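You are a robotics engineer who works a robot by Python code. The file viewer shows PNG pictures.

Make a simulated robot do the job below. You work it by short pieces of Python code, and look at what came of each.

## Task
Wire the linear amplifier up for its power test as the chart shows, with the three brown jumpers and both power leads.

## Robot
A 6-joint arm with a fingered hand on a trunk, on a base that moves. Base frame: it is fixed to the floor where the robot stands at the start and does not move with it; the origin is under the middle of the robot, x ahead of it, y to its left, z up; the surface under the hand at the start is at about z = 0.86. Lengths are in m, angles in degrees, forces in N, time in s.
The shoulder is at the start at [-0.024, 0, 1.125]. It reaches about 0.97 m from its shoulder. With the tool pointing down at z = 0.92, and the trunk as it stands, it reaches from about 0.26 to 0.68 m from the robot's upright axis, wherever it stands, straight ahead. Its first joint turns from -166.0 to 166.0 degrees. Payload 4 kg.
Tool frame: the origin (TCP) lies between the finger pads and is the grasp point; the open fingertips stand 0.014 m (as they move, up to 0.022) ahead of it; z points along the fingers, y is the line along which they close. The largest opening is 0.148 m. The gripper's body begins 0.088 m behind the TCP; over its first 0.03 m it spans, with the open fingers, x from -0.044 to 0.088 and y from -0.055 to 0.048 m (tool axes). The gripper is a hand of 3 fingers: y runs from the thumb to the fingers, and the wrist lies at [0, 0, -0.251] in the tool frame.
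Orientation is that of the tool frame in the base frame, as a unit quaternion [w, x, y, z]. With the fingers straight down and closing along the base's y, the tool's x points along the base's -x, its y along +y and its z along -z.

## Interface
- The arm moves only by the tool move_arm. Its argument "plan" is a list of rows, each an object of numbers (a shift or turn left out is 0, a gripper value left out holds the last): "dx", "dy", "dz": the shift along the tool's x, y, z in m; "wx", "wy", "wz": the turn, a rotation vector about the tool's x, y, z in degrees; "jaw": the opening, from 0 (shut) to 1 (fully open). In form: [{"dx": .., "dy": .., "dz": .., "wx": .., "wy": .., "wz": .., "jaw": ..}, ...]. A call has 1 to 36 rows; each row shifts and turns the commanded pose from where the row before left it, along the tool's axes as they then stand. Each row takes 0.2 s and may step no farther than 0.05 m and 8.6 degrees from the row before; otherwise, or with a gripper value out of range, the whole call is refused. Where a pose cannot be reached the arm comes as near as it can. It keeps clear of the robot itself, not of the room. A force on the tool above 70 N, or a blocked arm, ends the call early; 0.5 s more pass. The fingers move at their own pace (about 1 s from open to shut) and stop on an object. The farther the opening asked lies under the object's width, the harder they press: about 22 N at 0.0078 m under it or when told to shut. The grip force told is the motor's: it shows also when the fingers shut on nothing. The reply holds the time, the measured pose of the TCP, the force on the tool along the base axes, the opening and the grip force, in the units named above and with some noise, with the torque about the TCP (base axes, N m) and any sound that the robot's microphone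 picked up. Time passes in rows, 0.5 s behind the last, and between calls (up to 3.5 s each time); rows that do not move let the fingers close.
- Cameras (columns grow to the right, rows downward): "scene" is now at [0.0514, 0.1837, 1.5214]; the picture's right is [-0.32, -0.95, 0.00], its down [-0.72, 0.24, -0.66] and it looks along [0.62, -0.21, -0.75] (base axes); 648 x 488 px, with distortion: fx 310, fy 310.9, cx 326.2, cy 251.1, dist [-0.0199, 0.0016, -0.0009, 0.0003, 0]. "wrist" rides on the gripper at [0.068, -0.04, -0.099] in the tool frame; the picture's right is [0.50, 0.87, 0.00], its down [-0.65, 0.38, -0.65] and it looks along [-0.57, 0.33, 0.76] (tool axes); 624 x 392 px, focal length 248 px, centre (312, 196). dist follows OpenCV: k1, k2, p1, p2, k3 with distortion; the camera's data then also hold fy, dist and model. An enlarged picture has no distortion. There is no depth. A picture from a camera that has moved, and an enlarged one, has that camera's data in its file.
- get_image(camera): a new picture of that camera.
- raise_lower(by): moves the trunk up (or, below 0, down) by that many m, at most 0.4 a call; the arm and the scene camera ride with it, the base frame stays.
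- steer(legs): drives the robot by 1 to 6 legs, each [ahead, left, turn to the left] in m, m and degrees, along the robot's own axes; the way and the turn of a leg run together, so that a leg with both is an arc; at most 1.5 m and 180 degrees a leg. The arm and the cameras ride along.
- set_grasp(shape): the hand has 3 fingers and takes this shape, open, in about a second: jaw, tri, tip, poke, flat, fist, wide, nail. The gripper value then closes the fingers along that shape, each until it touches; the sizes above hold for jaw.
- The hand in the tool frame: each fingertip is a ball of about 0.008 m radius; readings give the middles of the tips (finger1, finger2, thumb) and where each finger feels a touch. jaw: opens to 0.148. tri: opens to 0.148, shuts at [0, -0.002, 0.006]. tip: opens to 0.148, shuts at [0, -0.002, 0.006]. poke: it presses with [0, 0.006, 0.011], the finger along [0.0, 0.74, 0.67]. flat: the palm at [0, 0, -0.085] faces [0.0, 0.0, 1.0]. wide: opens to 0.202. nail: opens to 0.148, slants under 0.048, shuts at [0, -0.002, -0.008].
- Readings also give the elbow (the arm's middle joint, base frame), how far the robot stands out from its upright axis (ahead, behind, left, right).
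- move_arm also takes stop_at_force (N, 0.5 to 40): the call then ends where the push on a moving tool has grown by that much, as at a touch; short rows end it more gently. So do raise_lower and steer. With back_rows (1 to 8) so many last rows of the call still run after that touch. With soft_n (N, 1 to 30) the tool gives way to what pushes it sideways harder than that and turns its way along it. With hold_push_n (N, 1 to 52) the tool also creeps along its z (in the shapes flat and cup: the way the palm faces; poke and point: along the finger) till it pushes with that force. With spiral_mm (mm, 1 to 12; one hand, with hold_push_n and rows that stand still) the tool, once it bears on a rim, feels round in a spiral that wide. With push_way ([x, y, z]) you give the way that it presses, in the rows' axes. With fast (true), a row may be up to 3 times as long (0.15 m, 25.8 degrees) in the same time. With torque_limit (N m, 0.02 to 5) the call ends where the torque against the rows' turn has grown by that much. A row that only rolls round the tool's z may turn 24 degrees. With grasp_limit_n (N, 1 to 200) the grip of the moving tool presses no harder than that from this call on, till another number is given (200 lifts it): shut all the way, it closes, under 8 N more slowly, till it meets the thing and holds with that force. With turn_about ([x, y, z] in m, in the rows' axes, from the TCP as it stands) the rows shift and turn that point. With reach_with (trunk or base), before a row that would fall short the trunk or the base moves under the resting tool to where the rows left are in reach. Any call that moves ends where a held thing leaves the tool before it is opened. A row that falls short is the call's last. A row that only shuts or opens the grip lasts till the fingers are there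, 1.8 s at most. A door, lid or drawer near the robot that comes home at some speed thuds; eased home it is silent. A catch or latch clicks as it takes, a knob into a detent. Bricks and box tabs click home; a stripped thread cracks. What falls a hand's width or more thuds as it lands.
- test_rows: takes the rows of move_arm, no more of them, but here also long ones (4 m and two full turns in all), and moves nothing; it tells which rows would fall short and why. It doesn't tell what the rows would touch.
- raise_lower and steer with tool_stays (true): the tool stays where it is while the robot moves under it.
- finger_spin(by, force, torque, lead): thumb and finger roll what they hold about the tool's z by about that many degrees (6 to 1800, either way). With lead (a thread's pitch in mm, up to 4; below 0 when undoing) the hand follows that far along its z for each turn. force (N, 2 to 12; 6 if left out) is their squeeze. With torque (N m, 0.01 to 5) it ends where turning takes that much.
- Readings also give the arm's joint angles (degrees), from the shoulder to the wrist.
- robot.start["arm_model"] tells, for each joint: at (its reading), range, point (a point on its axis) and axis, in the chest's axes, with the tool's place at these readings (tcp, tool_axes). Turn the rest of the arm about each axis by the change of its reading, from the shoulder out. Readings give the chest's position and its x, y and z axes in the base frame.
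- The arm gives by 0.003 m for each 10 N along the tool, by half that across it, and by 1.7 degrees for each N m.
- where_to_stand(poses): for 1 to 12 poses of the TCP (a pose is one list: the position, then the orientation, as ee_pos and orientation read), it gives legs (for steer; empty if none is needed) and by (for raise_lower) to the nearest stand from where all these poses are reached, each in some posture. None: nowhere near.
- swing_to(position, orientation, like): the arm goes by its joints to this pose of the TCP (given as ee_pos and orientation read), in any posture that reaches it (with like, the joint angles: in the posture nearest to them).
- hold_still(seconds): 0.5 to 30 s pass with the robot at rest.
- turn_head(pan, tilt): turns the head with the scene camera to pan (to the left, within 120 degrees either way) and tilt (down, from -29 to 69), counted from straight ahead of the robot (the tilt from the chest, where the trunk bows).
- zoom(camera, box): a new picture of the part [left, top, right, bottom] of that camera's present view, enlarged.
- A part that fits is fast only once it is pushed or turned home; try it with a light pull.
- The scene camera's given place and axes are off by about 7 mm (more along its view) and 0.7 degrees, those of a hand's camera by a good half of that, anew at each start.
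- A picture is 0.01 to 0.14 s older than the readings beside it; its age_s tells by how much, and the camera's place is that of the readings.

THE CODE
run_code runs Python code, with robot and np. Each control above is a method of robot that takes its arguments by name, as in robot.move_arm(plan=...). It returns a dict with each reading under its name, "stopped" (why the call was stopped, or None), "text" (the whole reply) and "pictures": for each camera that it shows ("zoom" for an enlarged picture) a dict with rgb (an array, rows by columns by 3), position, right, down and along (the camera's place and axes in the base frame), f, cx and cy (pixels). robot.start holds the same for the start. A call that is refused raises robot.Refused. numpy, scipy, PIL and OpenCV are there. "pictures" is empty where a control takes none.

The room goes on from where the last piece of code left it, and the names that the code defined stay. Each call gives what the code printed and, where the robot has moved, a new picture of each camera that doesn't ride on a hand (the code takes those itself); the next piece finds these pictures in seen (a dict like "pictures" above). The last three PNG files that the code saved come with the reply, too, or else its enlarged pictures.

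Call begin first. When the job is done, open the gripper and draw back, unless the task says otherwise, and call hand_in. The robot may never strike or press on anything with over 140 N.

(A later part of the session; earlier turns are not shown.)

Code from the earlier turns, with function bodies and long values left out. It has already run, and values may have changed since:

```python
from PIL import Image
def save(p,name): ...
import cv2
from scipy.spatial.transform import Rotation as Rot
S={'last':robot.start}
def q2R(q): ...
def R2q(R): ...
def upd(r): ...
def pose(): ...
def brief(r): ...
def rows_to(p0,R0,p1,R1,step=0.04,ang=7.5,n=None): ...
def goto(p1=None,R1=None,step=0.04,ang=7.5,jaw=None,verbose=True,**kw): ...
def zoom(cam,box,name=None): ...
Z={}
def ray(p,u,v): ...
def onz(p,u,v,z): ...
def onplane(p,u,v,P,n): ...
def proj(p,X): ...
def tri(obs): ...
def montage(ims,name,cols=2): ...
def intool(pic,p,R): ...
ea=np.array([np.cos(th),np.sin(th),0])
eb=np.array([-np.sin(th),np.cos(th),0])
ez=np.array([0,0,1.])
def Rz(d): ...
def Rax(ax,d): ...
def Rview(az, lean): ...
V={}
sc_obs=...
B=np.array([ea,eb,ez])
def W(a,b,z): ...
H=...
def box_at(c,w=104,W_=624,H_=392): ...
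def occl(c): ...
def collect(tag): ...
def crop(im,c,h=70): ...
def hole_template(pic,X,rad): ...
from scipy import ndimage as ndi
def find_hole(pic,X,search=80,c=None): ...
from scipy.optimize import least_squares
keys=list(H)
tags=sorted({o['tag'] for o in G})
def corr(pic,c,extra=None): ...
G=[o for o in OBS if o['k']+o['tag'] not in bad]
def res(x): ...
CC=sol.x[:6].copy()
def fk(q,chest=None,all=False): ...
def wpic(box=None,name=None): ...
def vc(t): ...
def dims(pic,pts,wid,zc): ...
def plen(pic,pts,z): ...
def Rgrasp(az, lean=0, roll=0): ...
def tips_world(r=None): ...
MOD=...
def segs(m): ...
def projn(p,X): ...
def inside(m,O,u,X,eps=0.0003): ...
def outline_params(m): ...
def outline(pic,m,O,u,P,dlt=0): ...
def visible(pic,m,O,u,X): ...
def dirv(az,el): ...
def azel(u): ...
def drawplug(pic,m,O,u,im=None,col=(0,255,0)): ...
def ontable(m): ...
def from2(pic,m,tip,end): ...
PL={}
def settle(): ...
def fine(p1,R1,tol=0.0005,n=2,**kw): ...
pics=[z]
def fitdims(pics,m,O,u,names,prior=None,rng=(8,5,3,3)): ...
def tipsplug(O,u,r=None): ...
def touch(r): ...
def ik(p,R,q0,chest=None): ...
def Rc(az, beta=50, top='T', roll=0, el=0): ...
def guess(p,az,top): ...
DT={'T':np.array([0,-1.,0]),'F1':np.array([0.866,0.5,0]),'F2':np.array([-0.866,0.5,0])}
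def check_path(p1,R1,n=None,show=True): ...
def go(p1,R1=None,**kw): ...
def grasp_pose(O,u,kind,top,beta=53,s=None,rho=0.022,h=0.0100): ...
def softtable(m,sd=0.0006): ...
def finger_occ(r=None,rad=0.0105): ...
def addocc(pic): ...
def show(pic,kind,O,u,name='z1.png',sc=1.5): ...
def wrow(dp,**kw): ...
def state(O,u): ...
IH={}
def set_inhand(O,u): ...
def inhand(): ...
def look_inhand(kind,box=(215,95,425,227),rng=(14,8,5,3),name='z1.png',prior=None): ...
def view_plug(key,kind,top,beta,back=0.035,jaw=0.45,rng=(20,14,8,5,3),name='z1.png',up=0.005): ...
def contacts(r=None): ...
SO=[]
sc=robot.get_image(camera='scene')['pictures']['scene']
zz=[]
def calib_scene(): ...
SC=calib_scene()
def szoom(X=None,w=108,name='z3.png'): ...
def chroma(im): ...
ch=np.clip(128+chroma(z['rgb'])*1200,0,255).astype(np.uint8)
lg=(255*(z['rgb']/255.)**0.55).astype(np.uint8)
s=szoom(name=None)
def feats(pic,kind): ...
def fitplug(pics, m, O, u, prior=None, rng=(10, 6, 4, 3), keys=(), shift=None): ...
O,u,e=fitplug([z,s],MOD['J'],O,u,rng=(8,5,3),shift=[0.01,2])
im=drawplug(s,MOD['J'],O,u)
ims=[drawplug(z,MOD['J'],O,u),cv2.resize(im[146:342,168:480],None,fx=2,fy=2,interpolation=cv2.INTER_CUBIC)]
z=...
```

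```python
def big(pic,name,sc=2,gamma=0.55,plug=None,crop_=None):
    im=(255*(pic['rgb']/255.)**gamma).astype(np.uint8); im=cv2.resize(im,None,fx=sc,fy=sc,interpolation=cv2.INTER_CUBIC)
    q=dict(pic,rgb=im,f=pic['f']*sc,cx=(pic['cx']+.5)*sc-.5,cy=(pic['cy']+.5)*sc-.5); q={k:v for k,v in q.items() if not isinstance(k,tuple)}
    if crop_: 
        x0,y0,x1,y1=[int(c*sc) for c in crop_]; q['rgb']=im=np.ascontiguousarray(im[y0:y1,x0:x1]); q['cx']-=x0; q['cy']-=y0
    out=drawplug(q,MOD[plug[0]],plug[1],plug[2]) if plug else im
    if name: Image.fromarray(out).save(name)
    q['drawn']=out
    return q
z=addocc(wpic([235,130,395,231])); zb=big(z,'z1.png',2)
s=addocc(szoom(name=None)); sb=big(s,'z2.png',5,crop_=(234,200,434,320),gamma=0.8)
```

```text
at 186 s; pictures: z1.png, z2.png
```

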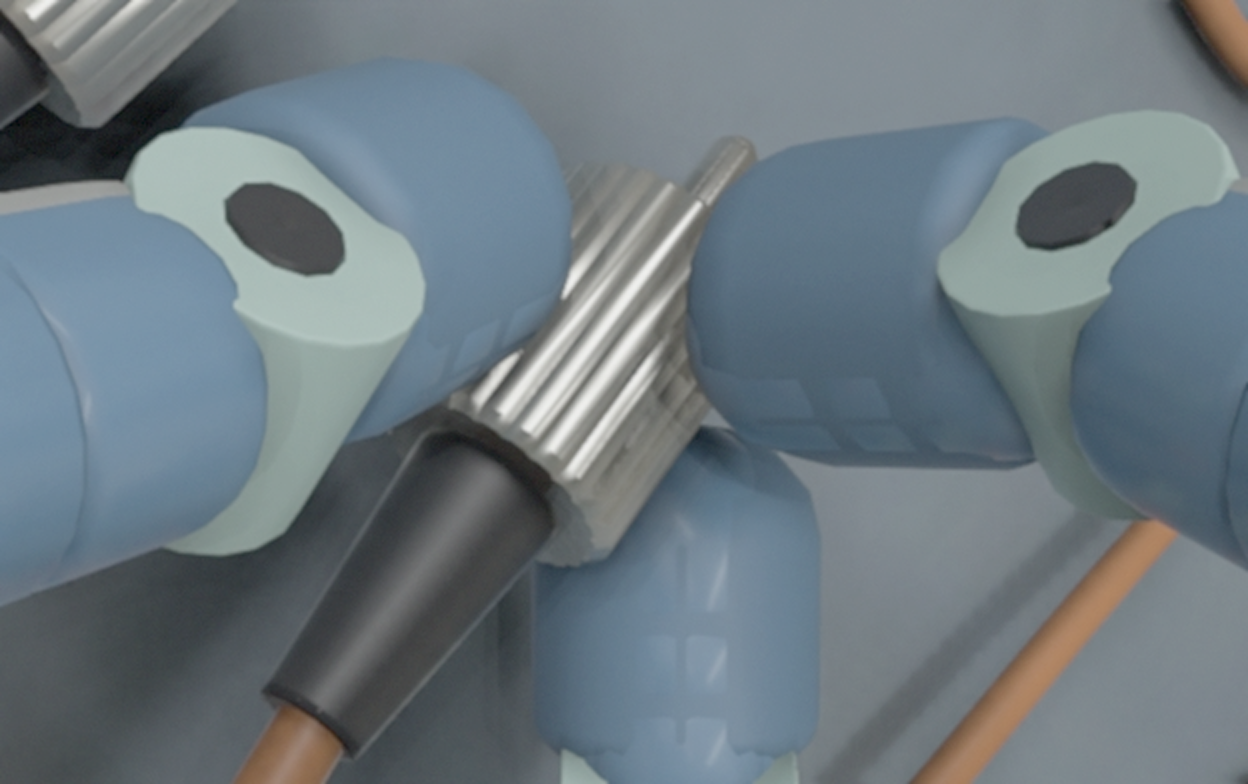

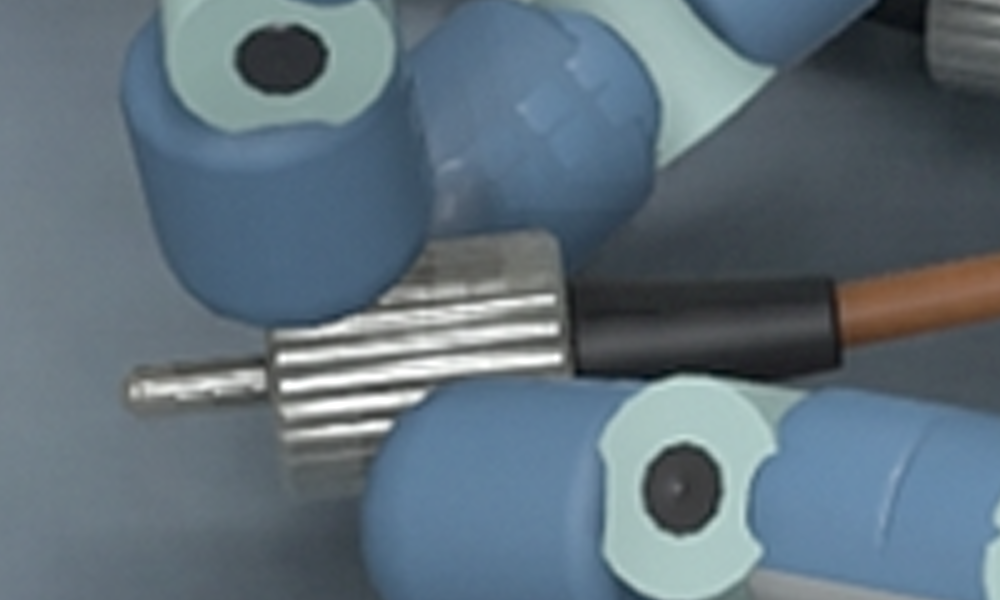

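```python
A,e1=tri([(zb,735,156),(sb,143,391)]); E,e2=tri([(zb,309,722),(sb,839,323)])
u=(A-E)/np.linalg.norm(A-E); print(A,E,np.linalg.norm(A-E),azel(u),e1,e2)
O=A-0.0093*u
q1=big(z,None,1.5,plug=('J',O,u))
O1,u1,e=fitplug([z],MOD['J'],O,u,rng=(5,3,3),keys=[(0,0.0093,367.2,77.7),(0,-0.042,154.2,360.7)]); print(O,O1,azel(u1),e)
q2=big(z,None,1.5,plug=('J',O1,u1)); montage([q1['drawn'],q2['drawn']],'m1.png',cols=1)
set_inhand(O,u); print(IH,contacts(),tipsplug(O,u).tolist())
```

```text
[0.5638 0.1669 0.8863] [0.5609 0.1156 0.8874] 0.051447855909087924 [86.6997 -1.3088] [0.0002927765203338774, 0.00029277652033389383] [0.00018633512513460183, 0.00018633512513455139]
[0.5633 0.1576 0.8865] [0.5637 0.1579 0.8854] [88.1225  0.3524] 0.5429051274740286
{'O': array([ 0.0024, -0.003 ,  0.0166]), 'u': array([0.5466, 0.3039, 0.7803])} [[-2.5, -4.1, 8.6], [-15.5, -10.9, 1.8], [-15.8, 6.7, 0.4]] [[-6.7, -4.5, 15.8], [-14.5, -17.6, 1.3], [-15.9, 12.3, 0.6]]
at 186 s; pictures: m1.png
```

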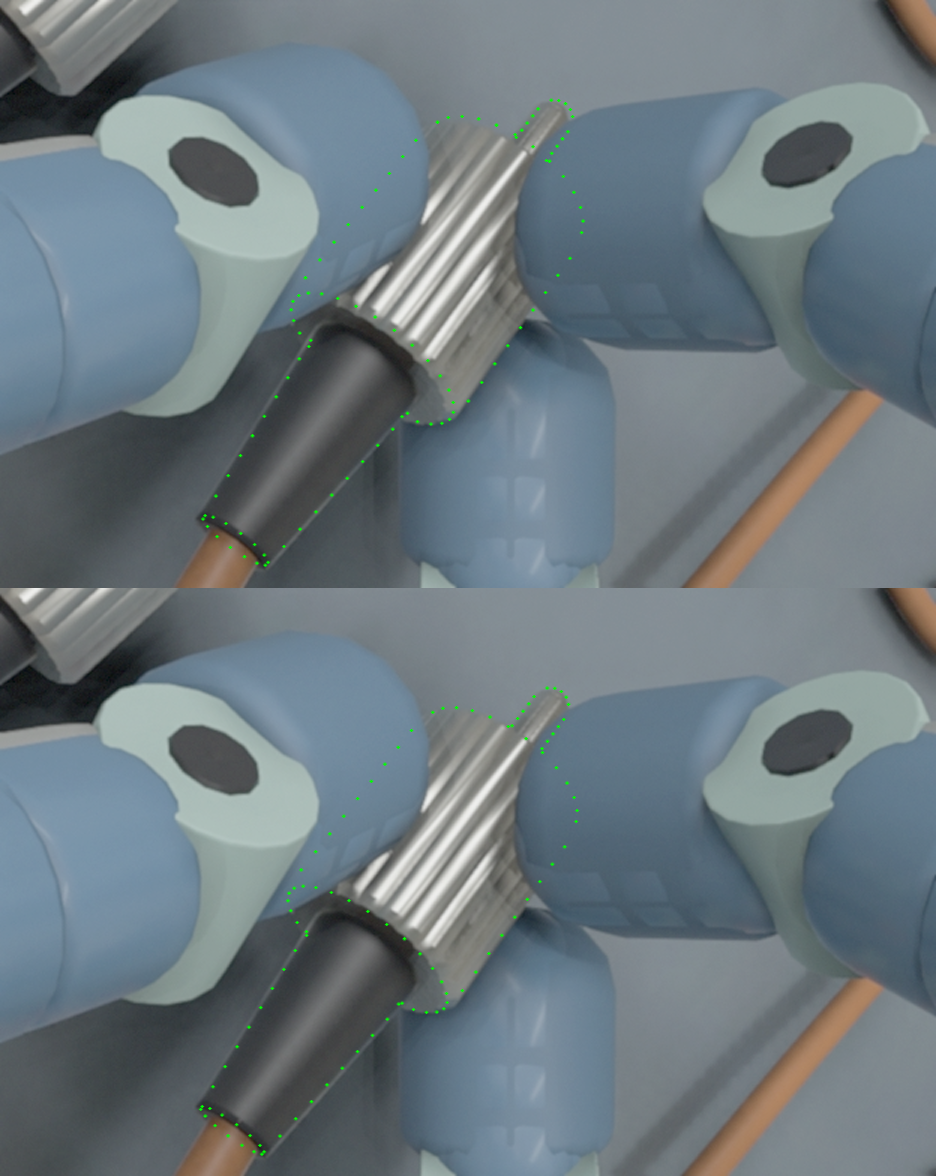

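```python
def plug_pose(X,az,el=0,top='F1',roll=0):
    # tool pose that puts the plug's front-face centre at X with its axis at az, el; top finger above
    ut=IH['u']/np.linalg.norm(IH['u']); vt=DT[top]-(DT[top]@ut)*ut; vt/=np.linalg.norm(vt); Mt=np.array([ut,np.cross(vt,ut),vt]).T
    Mw=Rz(az)@Rax([0,1,0],-el)@Rax([1,0,0],roll); R=Mw@Mt.T
    return np.array(X)-R@IH['O'],R
def diffcheck(kind,box=(235,130,395,231),name='z1.png',sc=1.5):
    z=addocc(wpic(list(box))); q=big(z,name,sc,plug=(kind,)+inhand()); return z
for X,az in [([0.575,0.13,0.92],80),([0.60,0.03,0.925],45)]:
    r=go(*plug_pose(X,az),step=0.012,ang=4)
    if r['stopped']: break
state(*inhand()); print(S['last']['joint angles']); z=diffcheck('J')
```

```text
w 0.0223 g 10.5 ['mean force: [0.1, -0.07, -0.19]', 'touch: [[0.0031, 0.0019, 0.0086], [-0.0093, 0.0033, 0.0033], [-0.0022, -0.013, 0.0041]]']
[[-6.5, -4.2, 15.9], [-14.3, -17.4, 1.4], [-15.7, 12.6, 0.6]]
[14.7, 15.8, 0.0, 101.3, 73.8, 46.3, -50.6]
at 190 s; pictures: scene, z1.png
```

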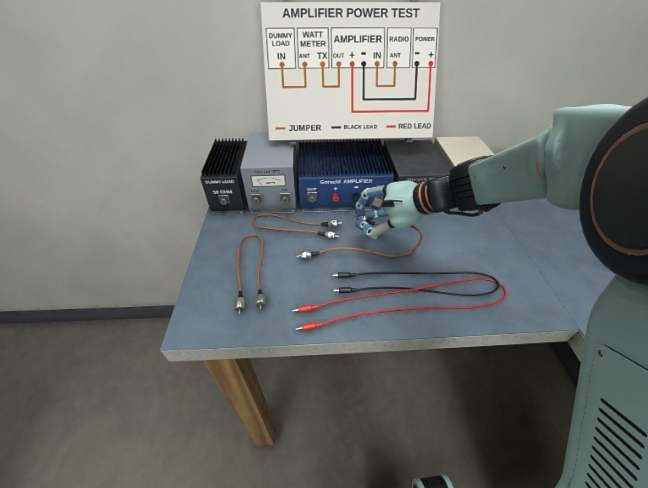

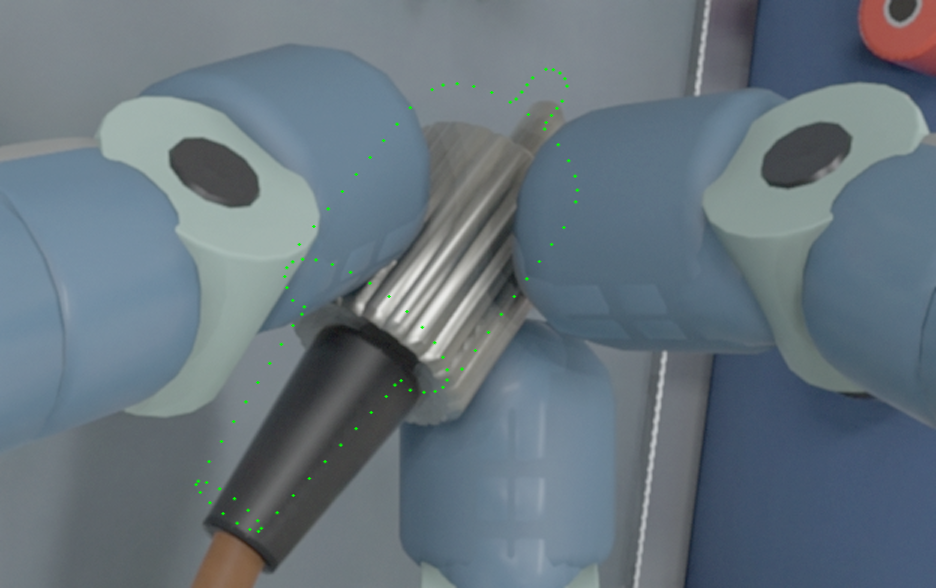

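```python
for nm,pic in [('now',z),('before',zb),('p0',V['p0'])]+[('J3',p_) for p_ in pics]+[(t,corr(V[t],CC)) for t in tags]:
    c=intool(pic,pic['tp'],pic['tR']); print(nm,np.round(c['position']*1000,1),c['along'],c['right'],pic['tp'])
r=S['last']; p,R=fk(r['joint angles']); print(p,pose()[0],np.degrees(Rot.from_matrix(R.T@pose()[1]).as_rotvec()))
```

```text
now [  62.8  -42.2 -100. ] [-0.5668  0.3226  0.7581] [0.4996 0.8662 0.0049] [0.5929 0.0178 0.9352]
before [ 64.5 -43.7 -98.4] [-0.5661  0.3215  0.7591] [0.4997 0.8662 0.0058] [0.5662 0.1443 0.8967]
p0 [ 62.2 -43.7 -98.7] [-0.5654  0.3204  0.7601] [0.4961 0.8682 0.0031] [0.4983 0.1304 1.0004]
J3 [ 60.4 -41.5 -99.1] [-0.5661  0.3234  0.7582] [0.5    0.866  0.0039] [0.4516 0.2835 0.9175]
J3 [ 61.1 -43.  -96.8] [-0.5652  0.3249  0.7583] [0.5015 0.8652 0.003 ] [0.4485 0.3102 0.9277]
J3 [ 62.1 -42.  -97.9] [-0.5659  0.3218  0.7591] [0.4996 0.8662 0.0052] [0.4406 0.2845 0.925 ]
c0 [ 63.2 -43.  -99.7] [-0.565   0.3217  0.7598] [0.4994 0.8664 0.0046] [0.5954 0.0756 0.9396]
c1 [ 62.6 -41.1 -98.4] [-0.5669  0.3241  0.7573] [0.5006 0.8657 0.0042] [0.6093 0.2037 0.9502]
c2 [ 61.4 -41.  -99.9] [-0.567   0.3217  0.7583] [0.4976 0.8674 0.004 ] [0.6252 0.3245 0.9593]
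c3 [ 63.5 -42.3 -99.6] [-0.5665  0.3214  0.7588] [0.4998 0.8661 0.0063] [0.5954 0.2291 0.9512]
c4 [ 63.8 -41.  -97.6] [-0.5661  0.3244  0.7578] [0.4997 0.8662 0.0026] [0.5889 0.1247 0.9803]
c5 [ 63.5 -42.3 -98.3] [-0.5667  0.3233  0.7579] [0.5006 0.8657 0.005 ] [0.5883 0.0274 0.9487]
d0 [ 60.7 -43.8 -99.1] [-0.5653  0.3246  0.7583] [0.4991 0.8666 0.0011] [0.5886 0.0283 0.9604]
d1 [ 61.8 -41.1 -98.6] [-0.5647  0.3231  0.7594] [0.5004 0.8658 0.0038] [ 0.5743 -0.0751  0.9402]
d2 [ 61.6 -44.6 -96.5] [-0.5661  0.3224  0.7587] [0.4968 0.8678 0.0019] [ 0.554  -0.1688  0.9614]
d3 [ 63.8 -42.3 -97.9] [-0.5665  0.3225  0.7583] [0.4978 0.8673 0.003 ] [ 0.5481 -0.2913  0.9384]
d4 [ 63.3 -43.9 -97.9] [-0.5651  0.3233  0.7591] [0.4997 0.8662 0.0031] [ 0.5496 -0.3508  0.9805]
d5 [ 64.6 -40.7 -99.2] [-0.5653  0.3219  0.7595] [0.4991 0.8665 0.0042] [ 0.5609 -0.1938  0.9592]
d6 [ 62.5 -41.5 -97.9] [-0.5642  0.3245  0.7592] [0.5005 0.8657 0.0019] [ 0.5806 -0.1741  1.0402]
[0.5932 0.0176 0.9361] [0.5929 0.0178 0.9352] [-0.0207  0.068   0.0582]
at 190 s; pictures: none, as the robot has not moved
```

```python
allp=[z,zb,V['p0']]+pics+[corr(V[t],CC) for t in tags]
ct=[intool(p_,p_['tp'],p_['tR']) for p_ in allp]
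Mc=np.mean([np.array([c['right'],c['down'],c['along']]).T for c in ct],0); U,_,Vt=np.linalg.svd(Mc); Mc=U@Vt
CTp=np.mean([c['position'] for c in ct],0); print(CTp,Mc.T)
def campose2tool(pic):
    R=np.array([pic['right'],pic['down'],pic['along']]).T@Mc.T; return pic['position']-R@CTp,R
p0=None
for d in [[0,0,0],[0,0,0.002],[0,0,0.002],[0,-0.002,0],[0,-0.002,0],[0.002,0,0],[0,0,-0.002],[0,0,-0.002],[0,0.004,0],[-0.002,0,0]]:
    if any(d): upd(robot.move_arm(plan=[wrow(d)]))
    r=settle(); w=wpic(box_at(proj(wpic(),H['AP']))); c,sc_,_,_=find_hole(w,H['AP'],search=30)
    pe,Re=pose(); pc,Rc_=campose2tool(w); pf,Rf=fk(r['joint angles'])
    hv=onplane(w,*c,H['AP'],ea)
    if p0 is None: p0=pe.copy(); cum=np.zeros(3); R0=Re
    cum=cum+d; f=lambda p:np.round((p-p0-cum)*1000,1); g=lambda R:np.round(np.degrees(Rot.from_matrix(R@R0.T).as_rotvec()),2)
    print(np.round(cum*1000),'ee',f(pe),'cam',f(pc),g(Rc_),'fk',f(pf),g(Rf),'hole',np.round(B@(hv-H['AP'])*1000,1),int(sc_))
```

```text
[ 0.0626 -0.0423 -0.0985] [[ 0.4993  0.8664  0.0038]
 [-0.6561  0.381  -0.6514]
 [-0.5658  0.3228  0.7587]]
[0. 0. 0.] ee [0. 0. 0.] cam [-0.7 -0.7  1. ] [-0.08  0.05  0.01] fk [ 0.1 -0.3  0.6] [-0.16  0.03  0.09] hole [-0.   0.6  0.9] 95
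[0. 0. 2.] ee [-1.4  0.1  0.4] cam [-0.7 -0.8 -1.6] [-0.08  0.04  0.02] fk [ 0.1 -0.1  0. ] [-0.07  0.12  0.04] hole [ 0.   0.5 -1.7] 93
[0. 0. 4.] ee [ 0.4 -0.1 -0.1] cam [-0.  -1.1 -1.5] [-0.11  0.04 -0.04] fk [ 0.3 -0.2  0.4] [-0.13  0.03 -0.  ] hole [ 0.  -0.  -1.1] 94
[ 0. -2.  4.] ee [-1.6 -1.   0. ] cam [-1.4 -0.5 -0.6] [-0.12  0.05 -0.03] fk [ 0.3 -0.9  1. ] [-0.21 -0.06 -0.02] hole [ 0.   0.8 -0.9] 103
[ 0. -4.  4.] ee [ 0.4  0.  -0.1] cam [-0.3 -1.6 -0.7] [-0.13  0.03 -0.03] fk [ 0.5 -0.3  0.4] [-0.08  0.07  0.  ] hole [-0.  -0.3 -0.5] 92
[ 2. -4.  4.] ee [-0.3 -0.5  0.5] cam [-0.6 -2.1  0.6] [-0.12 -0.04 -0.01] fk [ 0.3 -1.   0.6] [-0.11  0.08 -0.05] hole [-0.  -0.6  0.5] 89
[ 2. -4.  2.] ee [ 0.  -0.9 -0.2] cam [ 0.  -0.7  1.3] [-0.18  0.01 -0.  ] fk [ 0.3 -0.1  0.2] [-0.15  0.09  0.09] hole [-0.   0.7  1.4] 95
[ 2. -4.  0.] ee [0.  0.7 0.1] cam [ 0.6 -1.   0.3] [-0.21 -0.07  0.01] fk [ 0.5 -0.3  1. ] [-0.11  0.04  0.  ] hole [0.  0.3 0.8] 87
[2. 0. 0.] ee [ 0.1  0.1 -0.6] cam [-0.3 -1.3 -0.6] [-0.12  0.05  0.07] fk [-0.   0.2  0. ] [-0.07  0.12  0.06] hole [ 0.   0.2 -0.6] 91
[0. 0. 0.] ee [0.1 0.4 0.1] cam [ 0.3 -0.3  0.1] [-0.09 -0.01  0.07] fk [ 0.3 -0.6  0.5] [-0.17  0.07 -0.05] hole [-0.   0.9  0.6] 95
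at 200 s; pictures: scene, 396_zoom.png, 400_zoom.png, 404_zoom.png
```

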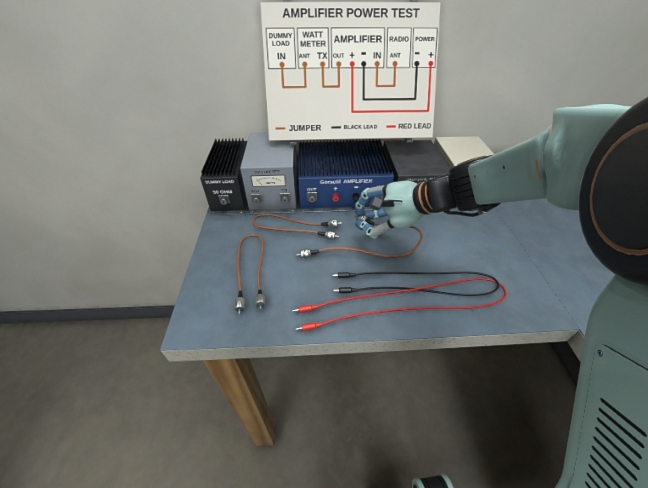

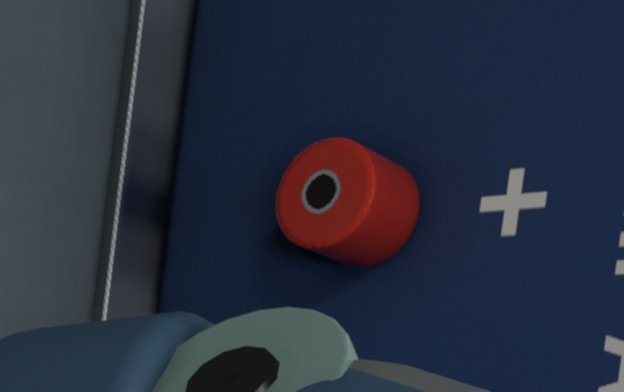

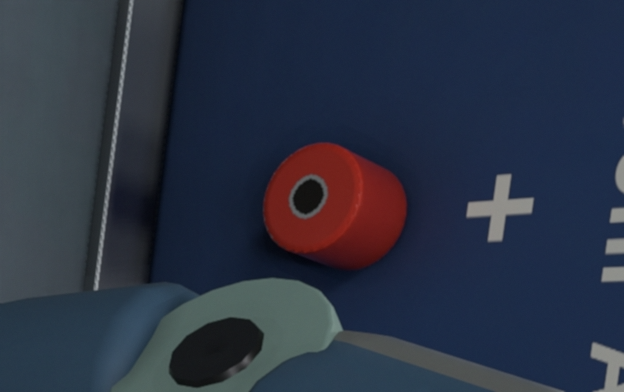

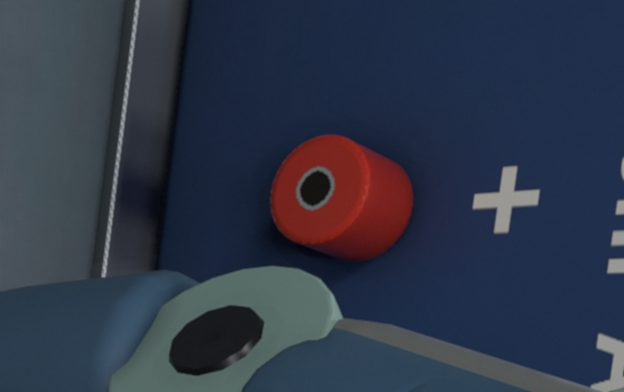

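```python
K=dict(p=None,R=None,v=1.0,q=None)
def meas(r):
    pf,Rf=fk(r['joint angles'],(np.array(r['chest position']),np.array(r['chest axes']).T)); U,_,Vt=np.linalg.svd(Rf); Rf=U@Vt
    return 0.8*pf+0.2*np.array(r['ee_pos']),Rot.from_matrix([Rf,q2R(r['orientation'])]).mean(weights=[0.7,0.3]).as_matrix()
def pose(): return K['p'].copy(),K['R'].copy()
def truepose():
    r=S['last']; F=np.linalg.norm(r.get('mean force',r['contact_force']))
    return meas(r) if F>2.0 else pose()
def mv(plan,**kw):
    r=upd(robot.move_arm(plan=plan,**kw)); p,R=pose(); L=0
    for w in plan:
        d=np.array([w.get(k,0) for k in ('dx','dy','dz')]); rv=np.radians([w.get(k,0) for k in ('wx','wy','wz')])
        p=p+R@d; R=R@Rot.from_rotvec(rv).as_matrix(); L+=np.linalg.norm(d)+0.2*np.linalg.norm(rv)
    pm,Rm=meas(r)
    if r['stopped'] or 'hold_push_n' in kw or 'soft_n' in kw or 'short' in r['text'] or np.linalg.norm(pm-p)>0.012:
        K.update(p=pm,R=Rm,v=1.0)
    else: K.update(p=p,R=R,v=K['v']+(L*1000*0.004)**2+(0.005 if L else 0))
    return r
def settle(sec=0.5):
    r=upd(robot.hold_still(seconds=sec))
    if K['p'] is None: K['p'],K['R']=meas(r); K['v']=0.12
    elif np.linalg.norm(r['mean force'])<1.3 and K['q']!=r['ee_pos']:
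        pm,Rm=meas(r); g=K['v']/(K['v']+0.12); K['p']=K['p']+g*(pm-K['p']); K['R']=K['R']@Rot.from_rotvec(g*Rot.from_matrix(K['R'].T@Rm).as_rotvec()).as_matrix(); K['v']*=1-g; K['q']=r['ee_pos']
    return r
def goto(p1=None,R1=None,step=0.04,ang=7.5,jaw=None,verbose=True,**kw):
    p0,R0=pose(); p1=p0 if p1 is None else p1; R1=R0 if R1 is None else R1
    rows=rows_to(p0,R0,p1,R1,step,ang)
    if jaw is not None: rows[0]['jaw']=jaw
    while rows:
        r=mv(rows[:36],**kw); rows=rows[36:]
        if r['stopped']: break
    if verbose: brief(r)
    return r
def fine(p1,R1,tol=0.0003,n=1,**kw):
    r=goto(p1,R1,verbose=False,**kw)
    if r['stopped']: brief(r); return r
    for i in range(n+1):
        r=settle(); p,R=pose()
        if i==n or (np.linalg.norm(p-p1)<tol and np.degrees(Rot.from_matrix(R.T@R1).magnitude())<0.3): break
        r=goto(p1,R1,verbose=False)
    return r
def wpic(box=None,name=None):
    p,R=truepose()
    w=robot.get_image(camera='wrist')['pictures']['wrist'] if box is None else zoom('wrist',box)
    M=R@Mc; w=dict(w,position=p+R@CTp,right=M[:,0],down=M[:,1],along=M[:,2],tp=p,tR=R)
    if name: save(w,name)
    return w
def wcam():
    p,R=truepose(); M=R@Mc; return dict(position=p+R@CTp,right=M[:,0],down=M[:,1],along=M[:,2],f=248.5,cx=311.5,cy=195.5)
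def tips_world(r=None):
    r=r or S['last']; p,R=truepose(); return p+np.array(r['fingertips'])@R.T
def finger_occ(r=None,rad=0.009):
    r=r or S['last']; p,R=truepose(); pts=[]
    for t in r['fingertips']:
        t=np.array(t); rho=np.hypot(t[0],t[1]); d=np.array([t[0],t[1],0])/rho
        ch=[t+d*0.001+[0,0,0.002],d*(rho+0.015)+[0,0,t[2]-0.017],d*(0.052+0.45*(rho-0.02))+[0,0,-0.041]]
        for a,b in zip(ch[:-1],ch[1:]): pts+=[a+(b-a)*s for s in np.linspace(0,1,7)]
    return p+np.array(pts)@R.T,rad
def inhand():
    p,R=truepose(); return p+R@IH['O'],R@IH['u']
def set_inhand(O,u):
    p,R=truepose(); IH['O']=R.T@(O-p); IH['u']=R.T@u
r=settle(); print(type(r['mean force']))
IH['O']=IH['O']+(CTp-intool(zb,zb['tp'],zb['tR'])['position']); print(IH)
X=H['RA']-0.045*ea+[0,0,0.012]
go(*plug_pose(0.5*(X+inhand()[0]),18),step=0.012,ang=4); print(S['last']['joint angles'])
check_path(*plug_pose(X,-7.2)); check_path(*plug_pose(X,-7.2,roll=15)); check_path(*plug_pose(X,-7.2,roll=-15))
state(*inhand()); print(contacts()); z=diffcheck('J')
```

```text
<class 'list'>
{'O': array([ 0.0006, -0.0017,  0.0165]), 'u': array([0.5466, 0.3039, 0.7803])}
[14.9, 12.5, 0.0, 108.4, 91.1, 26.7, -50.3]
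PATH BAD min [ 12.  12. 107.  97.   6. -71.   0.] max [ 14.  14. 109. 130.  19. -51.   0.] end [ 12.  14. 107. 130.   6. -71.   0.]
path ok min [ 16.  13. 106.  96.  19. -46.   0.] max [ 18.  15. 108. 103.  24. -35.   0.] end [ 18.  15. 106. 103.  19. -35.   0.]
PATH BAD min [   7.   12.  108.  101.    5. -190.    0.] max [ 12.  14. 109. 240.  15. -57.   0.] end [   7.   14.  108.  240.   11. -190.    0.]
w 0.0217 g 10.2 ['mean force: [0.04, 0.37, -0.25]', 'touch: [[0.0018, 0.0021, 0.0073], [-0.0101, 0.0031, 0.0041], [-0.0033, -0.0128, 0.004]]']
[[-4.9, -0.9, 17.6], [-13.7, -15.0, 2.3], [-15.2, 15.0, 1.5]]
[[-5.4, -2.6, 8.1], [-14.1, -9.3, 2.5], [-15.3, 7.8, 0.8]]
at 203 s; pictures: scene, z1.png
```

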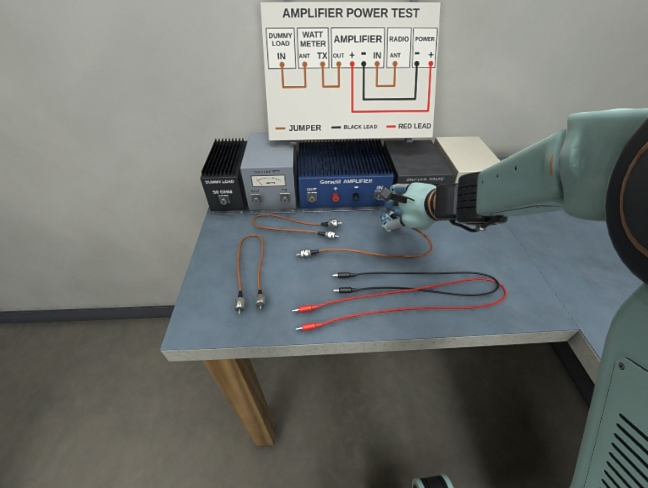

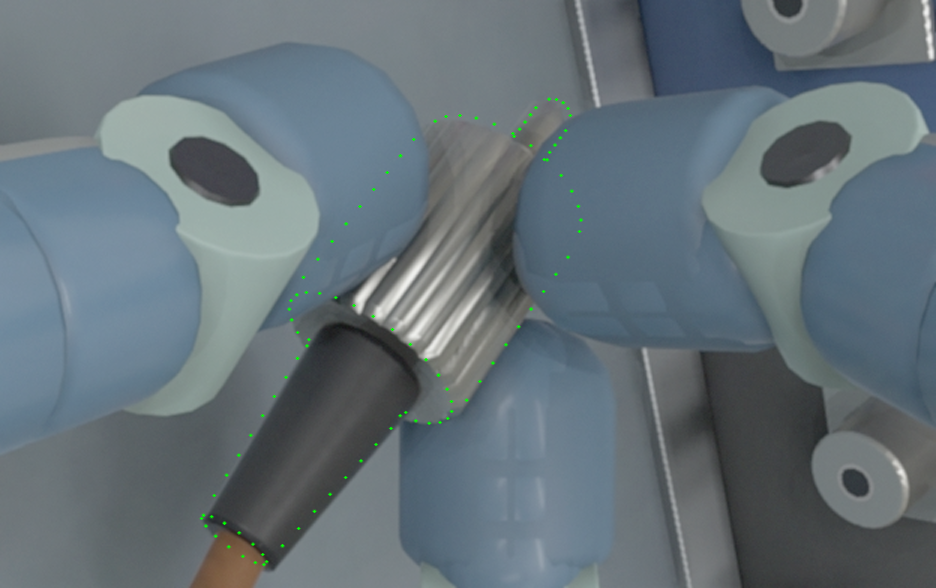

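```python
def sight(k,search=25,show=None):
    z=addocc(wpic(box_at(proj(wcam(),H[k])))); c,sc_,rad,el=find_hole(z,H[k],search=search)
    hv=onplane(z,*c,H[k],ea); print('sight',k,'score',int(sc_),'occ',bool(z['occ'](H[k][None])[0]),'offset',np.round(B@(hv-H[k])*1000,2))
    im=z['rgb'].copy(); cv2.ellipse(im,el,(0,255,0),1)
    return hv,sc_,im
ROLL=15
go(*plug_pose(H['RA']-0.045*ea+[0,0,0.005],-7.2,roll=ROLL),step=0.01,ang=4); settle()
hv,sc_,im1=sight('RA')
z=addocc(wpic([235,130,395,231])); q=big(z,'z1.png',2)
fine(*plug_pose(H['RA']-0.025*ea-0.006*ez+0.006*eb,-7.2,roll=ROLL),step=0.006); hv,sc_,im2=sight('RA'); print(S['last']['joint angles'])
montage([im1,im2,wpic()['rgb'],szoom(name=None)['rgb']],'m1.png')
```

```text
sight RA score 88 occ False offset [0.   1.96 1.93]
sight RA score 53 occ False offset [-0.    2.79  2.57]
[16.6, 18.8, 0.0, 103.2, 106.4, 18.5, -38.2]
at 208 s; pictures: scene, z1.png, m1.png
```

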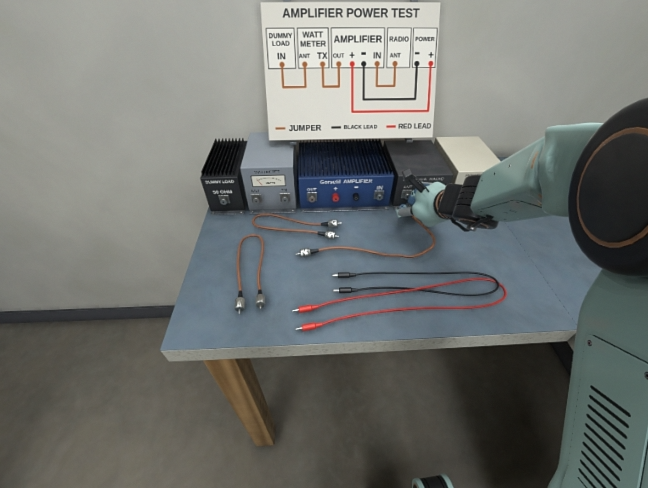

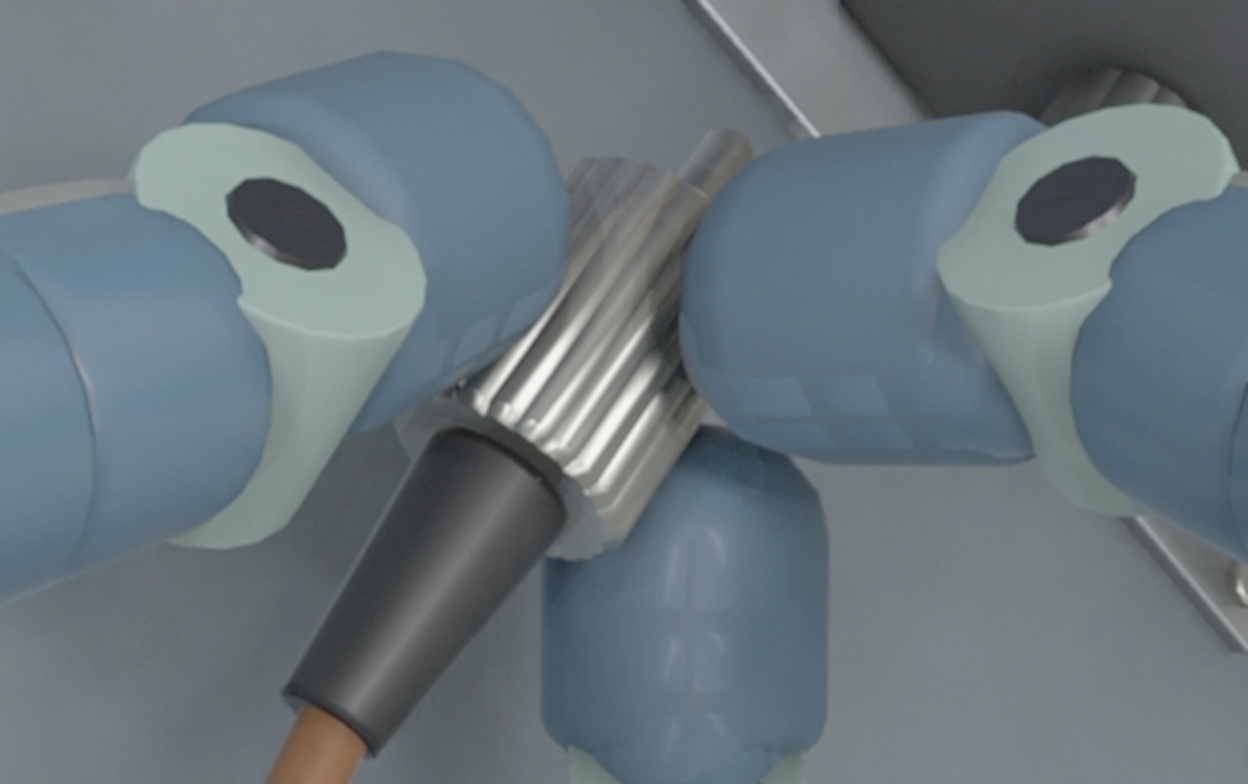

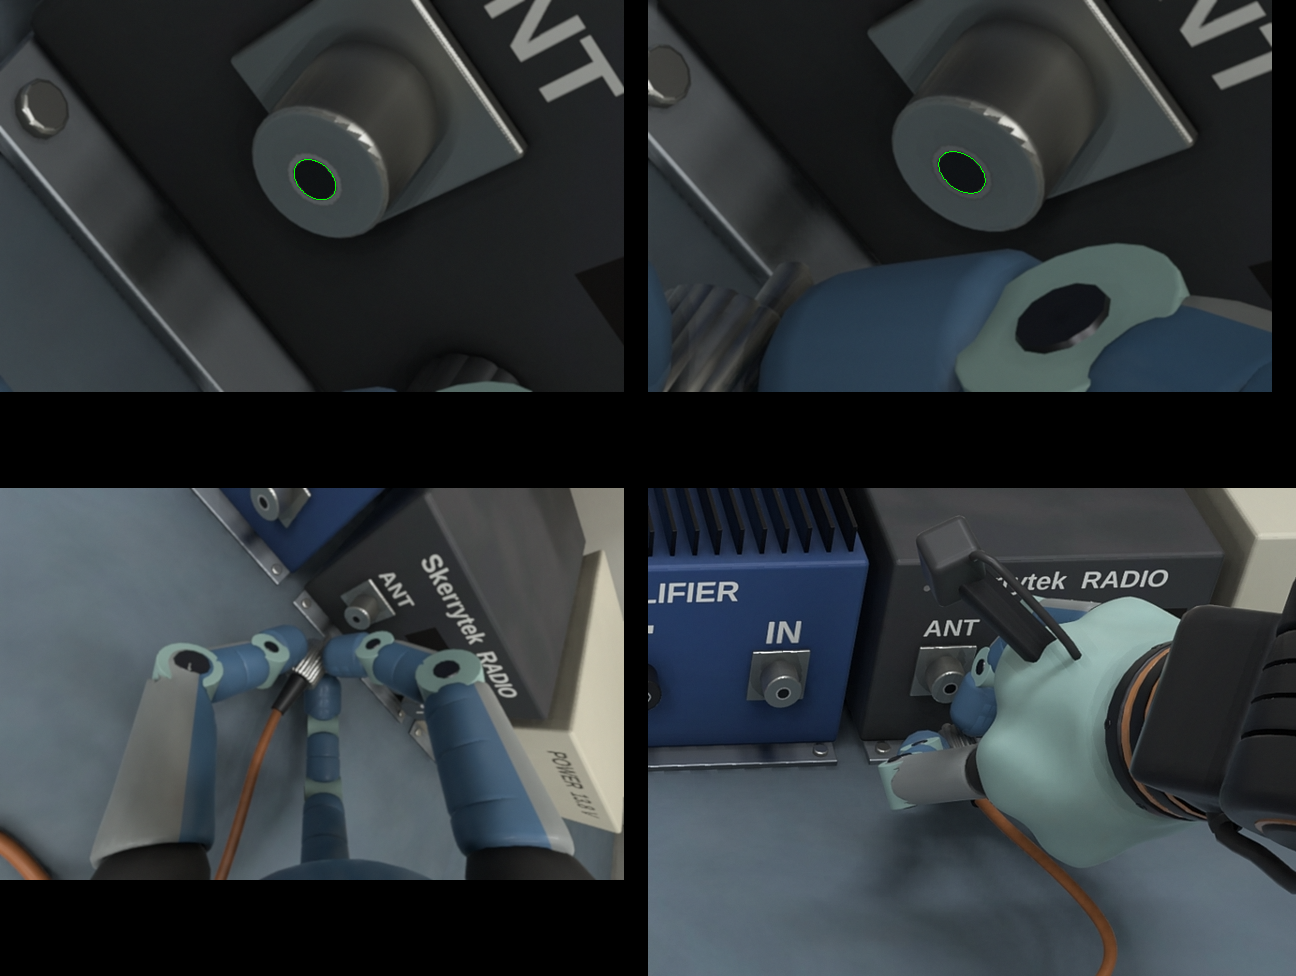

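```python
JA={'c0':[-9.8,30.6,0,99.5,-23.5,19.9,-23.2],'c1':[-22.0,37.8,0,82.3,-21.0,36.8,-16.6],'c2':[-32.4,51.5,0,54.3,-23.3,57.2,2.7],'c3':[-21.0,33.6,0,91.9,-8.7,22.3,-52.1],'c4':[-11.7,36.3,0,76.2,-1.2,55.0,-63.0],'c5':[0.2,30.0,0,96.5,14.7,27.9,-91.9],
'd0':[-5.9,35.0,0,82.7,-11.6,49.1,-2.3],'d1':[7.2,27.7,0,105.1,4.1,14.3,-63.8],'d2':[14.6,29.7,0,94.0,-5.5,34.9,-35.0],'d3':[30.9,35.1,0,91.6,26.4,28.7,-104.0],'d4':[35.6,45.5,0,61.4,14.6,62.8,-126.1],'d5':[23.9,35.3,0,84.3,21.4,47.7,-132.3],'d6':[16.6,37.1,0,64.5,2.2,70.8,-70.2]}
chest0=(np.array(robot.start['chest position']),np.array(robot.start['chest axes']).T)
CAL=[]  # views: tool pose, list of (hole, normalised image coords, f)
for t in tags:
    pf,Rf=fk(JA[t],chest0); U,_,Vt=np.linalg.svd(Rf); Rf=U@Vt
    pc,Rc_=campose2tool(corr(V[t],CC)); pe,Re=V[t]['tp'],V[t]['tR']
    print(t,np.round((pe-pf)*1000,1),np.round((pc-pf)*1000,1),np.round(np.degrees(Rot.from_matrix(Rf.T@Re).as_rotvec()),2))
    CAL.append(dict(p=(4*pf+pe+pc)/6,R=Rot.from_matrix([Rf,Re,Rc_]).mean().as_matrix(),obs=[(o['k'],(o['uv']-[o['pic']['cx'],o['pic']['cy']])/o['pic']['f']) for o in G if o['tag']==t]))
def calview(ks,search=35):
    p,R=truepose(); v=dict(p=p,R=R,obs=[]); ims=[]
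    for k in ks:
        cam=wcam()
        if (H[k]-cam['position'])@cam['along']<0.03: continue
        c=proj(cam,H[k])
        if not(15<c[0]<609 and 12<c[1]<380): continue
        z=addocc(wpic(box_at(c)))
        if z['occ'](np.array([H[k]+0.003*d for d in (eb,-eb,ez,-ez)])).any(): continue
        c,sc_,rad,el=find_hole(z,H[k],search=search)
        if sc_>35: v['obs'].append((k,(c-[z['cx'],z['cy']])/z['f'])); im=z['rgb'].copy(); cv2.ellipse(im,el,(0,255,0),1); ims.append(crop(im,c,50))
    if v['obs']: CAL.append(v)
    return ims
ims=calview(['RA','AI','AM'])
for X,az,rl in [(H['RA']-0.04*ea+0.005*eb,0,35),(H['RA']-0.05*ea+0.0*eb+0.01*ez,18,10),(H['RA']-0.04*ea-0.003*ez+0.005*eb,-7.2,15)]:
    go(*plug_pose(X,az,roll=rl),step=0.008,ang=4); settle(); ims+=calview(['RA','AI','AM','AP'])
montage(ims,'m1.png',cols=8)
def bundle():
    def un(x):
        a,a1,zz=x[6:9]; bs=x[9:19]; return x[:6],{k:W(a+a1*b,b,zz) for k,b in zip(keys,bs)},x[19:].reshape(-1,6)
    def f(x):
        c,HH,E=un(x); out=[]; M0=Mc@Rot.from_rotvec(c[3:]).as_matrix()
        for v,e in zip(CAL,E):
            R=v['R']@Rot.from_rotvec(e[3:]).as_matrix(); pos=v['p']+e[:3]+R@(CTp+c[:3]); M=R@M0
            for k,xy in v['obs']:
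                d=M.T@(HH[k]-pos); out+=list((d[:2]/d[2]-xy)*1491/0.5)
        return np.concatenate([out,c[:3]/0.004,c[3:]/0.007,(E/np.array([.0003]*3+[.001]*3)).ravel()])
    x0=np.concatenate([np.zeros(6),[0.6937,0,0.9023],[H[k]@eb for k in keys],np.zeros(6*len(CAL))])
    so=least_squares(f,x0,x_scale=0.001,loss='soft_l1'); c,HH,E=un(so.x); sd=np.sqrt(np.diag(np.linalg.inv(so.jac.T@so.jac)))
    n=sum(len(v['obs']) for v in CAL)*2
    print('rms',so.fun[:n].std()*.5,'cam',c[:3]*1000,np.degrees(c[3:]),'line',so.x[6:9],'sd',sd[:10]*1000,'view errs',E.std(0)*1000)
    print({k:np.round(B@(HH[k]-H[k])*1000,1).tolist() for k in keys}); return c,HH,E
c,HH,E=bundle(); print(np.round(E[-4:]*1000,2))
```

```text
c0 [ 0.6 -0.   0.5] [-0.7 -0.2  1. ] [-0.11 -0.06 -0.01]
c1 [-0.  -1.4  0.4] [ 0.9 -0.4  0.8] [-0.07 -0.01  0.06]
c2 [-1.5 -0.2 -0.7] [-0.3 -0.2  1.3] [ 0.01  0.04 -0.08]
c3 [ 0.8  0.2 -0.2] [-0.5  0.1  0.4] [-0.08  0.01  0.  ]
c4 [-0.7 -0.8  0.4] [-1.4  1.  -0.4] [0.11 0.01 0.01]
c5 [-0.5 -0.1 -0.9] [-1.2  0.2 -1.2] [-0.01  0.17  0.05]
d0 [0.5 1.7 0.6] [-0.3 -0.3  1.5] [ 0.15  0.   -0.07]
d1 [-1.  -1.2 -0.4] [ 0.2 -0.6  0.2] [-0.05  0.03  0.09]
d2 [-0.2  0.6  1. ] [-1.5 -1.5 -1. ] [ 0.18 -0.01 -0.1 ]
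d3 [0.2 0.8 0.2] [-0.4  1.4 -0.6] [ 0.06  0.07 -0.2 ]
d4 [0.9 0.8 1.1] [ 0.1 -0.5  0.2] [ 0.04 -0.08 -0.02]
d5 [ 0.7 -1.1  0.5] [-1.6  0.2  0.9] [-0.04 -0.03  0.01]
d6 [-0.4 -1.1  0.9] [ 0.1 -0.2  0.3] [ 0.03 -0.03  0.11]
rms 0.10176690602057789 cam [-0.7551  0.8211 -0.1586] [ 0.0104  0.0468 -0.0433] line [ 0.6947 -0.0008  0.9027] sd [0.2429 0.2    0.448  0.9076 0.7412 0.5632 0.2504 0.7845 0.3578 0.3321] view errs [0.1921 0.2248 0.1999 0.279  0.2642 0.554 ]
{'DL': [0.5, 0.3, 0.3], 'WA': [0.6, 0.4, 0.3], 'WT': [0.7, 0.5, 0.3], 'AO': [0.6, 0.5, 0.4], 'AP': [0.8, 0.6, 0.3], 'AM': [0.9, 0.7, 0.3], 'AI': [1.0, 0.8, 0.3], 'RA': [1.1, 0.8, 0.4], 'PM': [1.4, 0.8, 0.4], 'PP': [1.5, 0.8, 0.4]}
[[-0.2  -0.2  -0.21 -0.25 -0.03  1.71]
 [ 0.48  0.12 -0.17 -0.07 -0.27 -0.39]
 [ 0.23  0.47  0.16 -0.01  0.33  0.25]
 [-0.27 -0.16 -0.13 -0.06 -0.1   0.06]]
at 215 s; pictures: scene, m1.png
```

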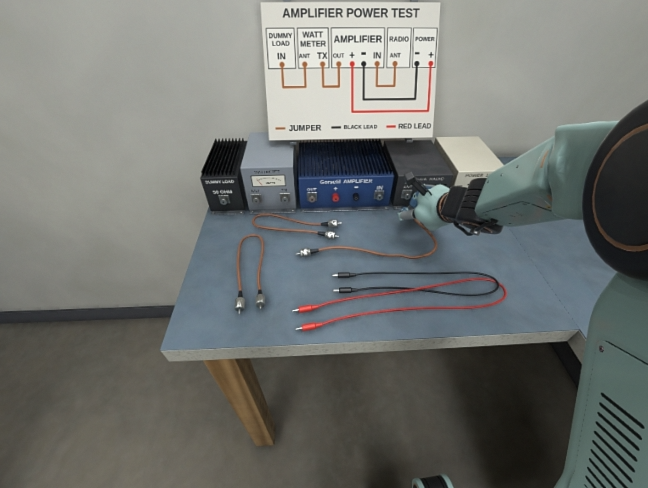

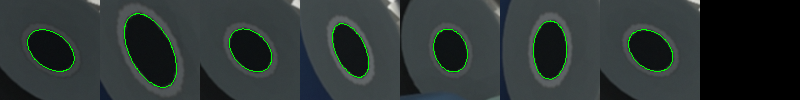

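```python
CTp=CTp+c[:3]; Mc=Mc@Rot.from_rotvec(c[3:]).as_matrix(); IH['O']=IH['O']+c[:3]; H.update(HH)
SO=[(p_,H[k],uv,k,s_) for p_,X,uv,k,s_ in SO]; SC=calib_scene()
TL=[]
for i in range(4): r=settle(); TL.append(r['touch'])
print(np.mean(TL,0),r['fingertips'],r['grip_force'])
hv,sc_,im=sight('RA')
z=addocc(wpic([235,130,395,231])); zb=big(z,'z1.png',2)
```

```text
[-0.006  -0.0032  0.0013] [-0.479   0.6667 -0.0298] [0.0018 0.0023 0.0009 0.0026 0.002  0.0011] [[0.1, 0.1], [0.3, 0.0], [0.4, 0.0], [0.4, 0.1], [0.3, 0.0], [0.4, -0.1], [0.4, 0.0], [0.5, 0.0], [-0.3, 0.2], [-0.5, 0.2], [-0.6, -0.0], [-0.3, -0.1], [-0.3, -0.1], [-0.1, -0.1]]
Traceback (most recent call last):
  File "code44", line 6, in <module>
    print(np.mean(TL,0),r['fingertips'],r['grip_force'])
          ~~~~~~~^^^^^^
ValueError: setting an array element with a sequence. The requested array has an inhomogeneous shape after 2 dimensions. The detected shape was (4, 3) + inhomogeneous part.
at 217 s; pictures: scene
```

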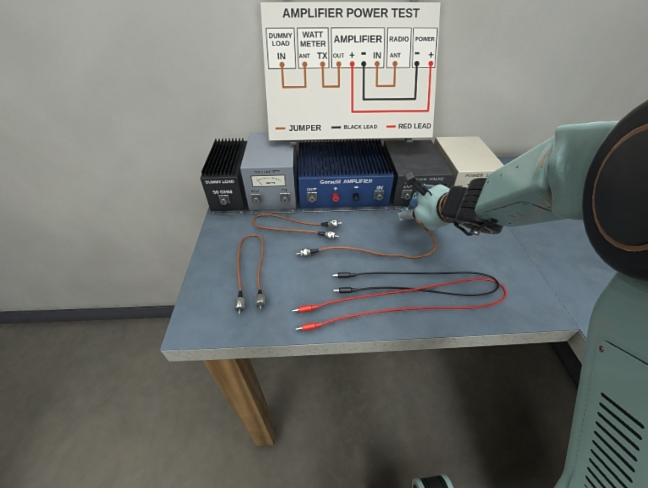

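```python
print(TL,r['fingertips'],r['grip_force'],r['width'])
hv,sc_,im=sight('RA')
z=addocc(wpic([235,130,395,231])); zb=big(z,'z1.png',2)
```

```text
[[None, [-0.0112, 0.0026, 0.0048], [-0.0029, -0.0117, 0.0044]], [None, [-0.011, 0.0029, 0.0047], [-0.0027, -0.0116, 0.0046]], [None, [-0.0106, 0.0027, 0.0047], [-0.0024, -0.0117, 0.0048]], [None, [-0.0106, 0.0031, 0.0051], [-0.0036, -0.0122, 0.0053]]] [[0.0082, 0.0037, 0.0024], [-0.0137, 0.0081, 0.0053], [-0.0002, -0.0178, 0.0047]] 6.9 0.0213
sight RA score 80 occ False offset [0.   0.3  0.39]
at 217 s; pictures: z1.png
```

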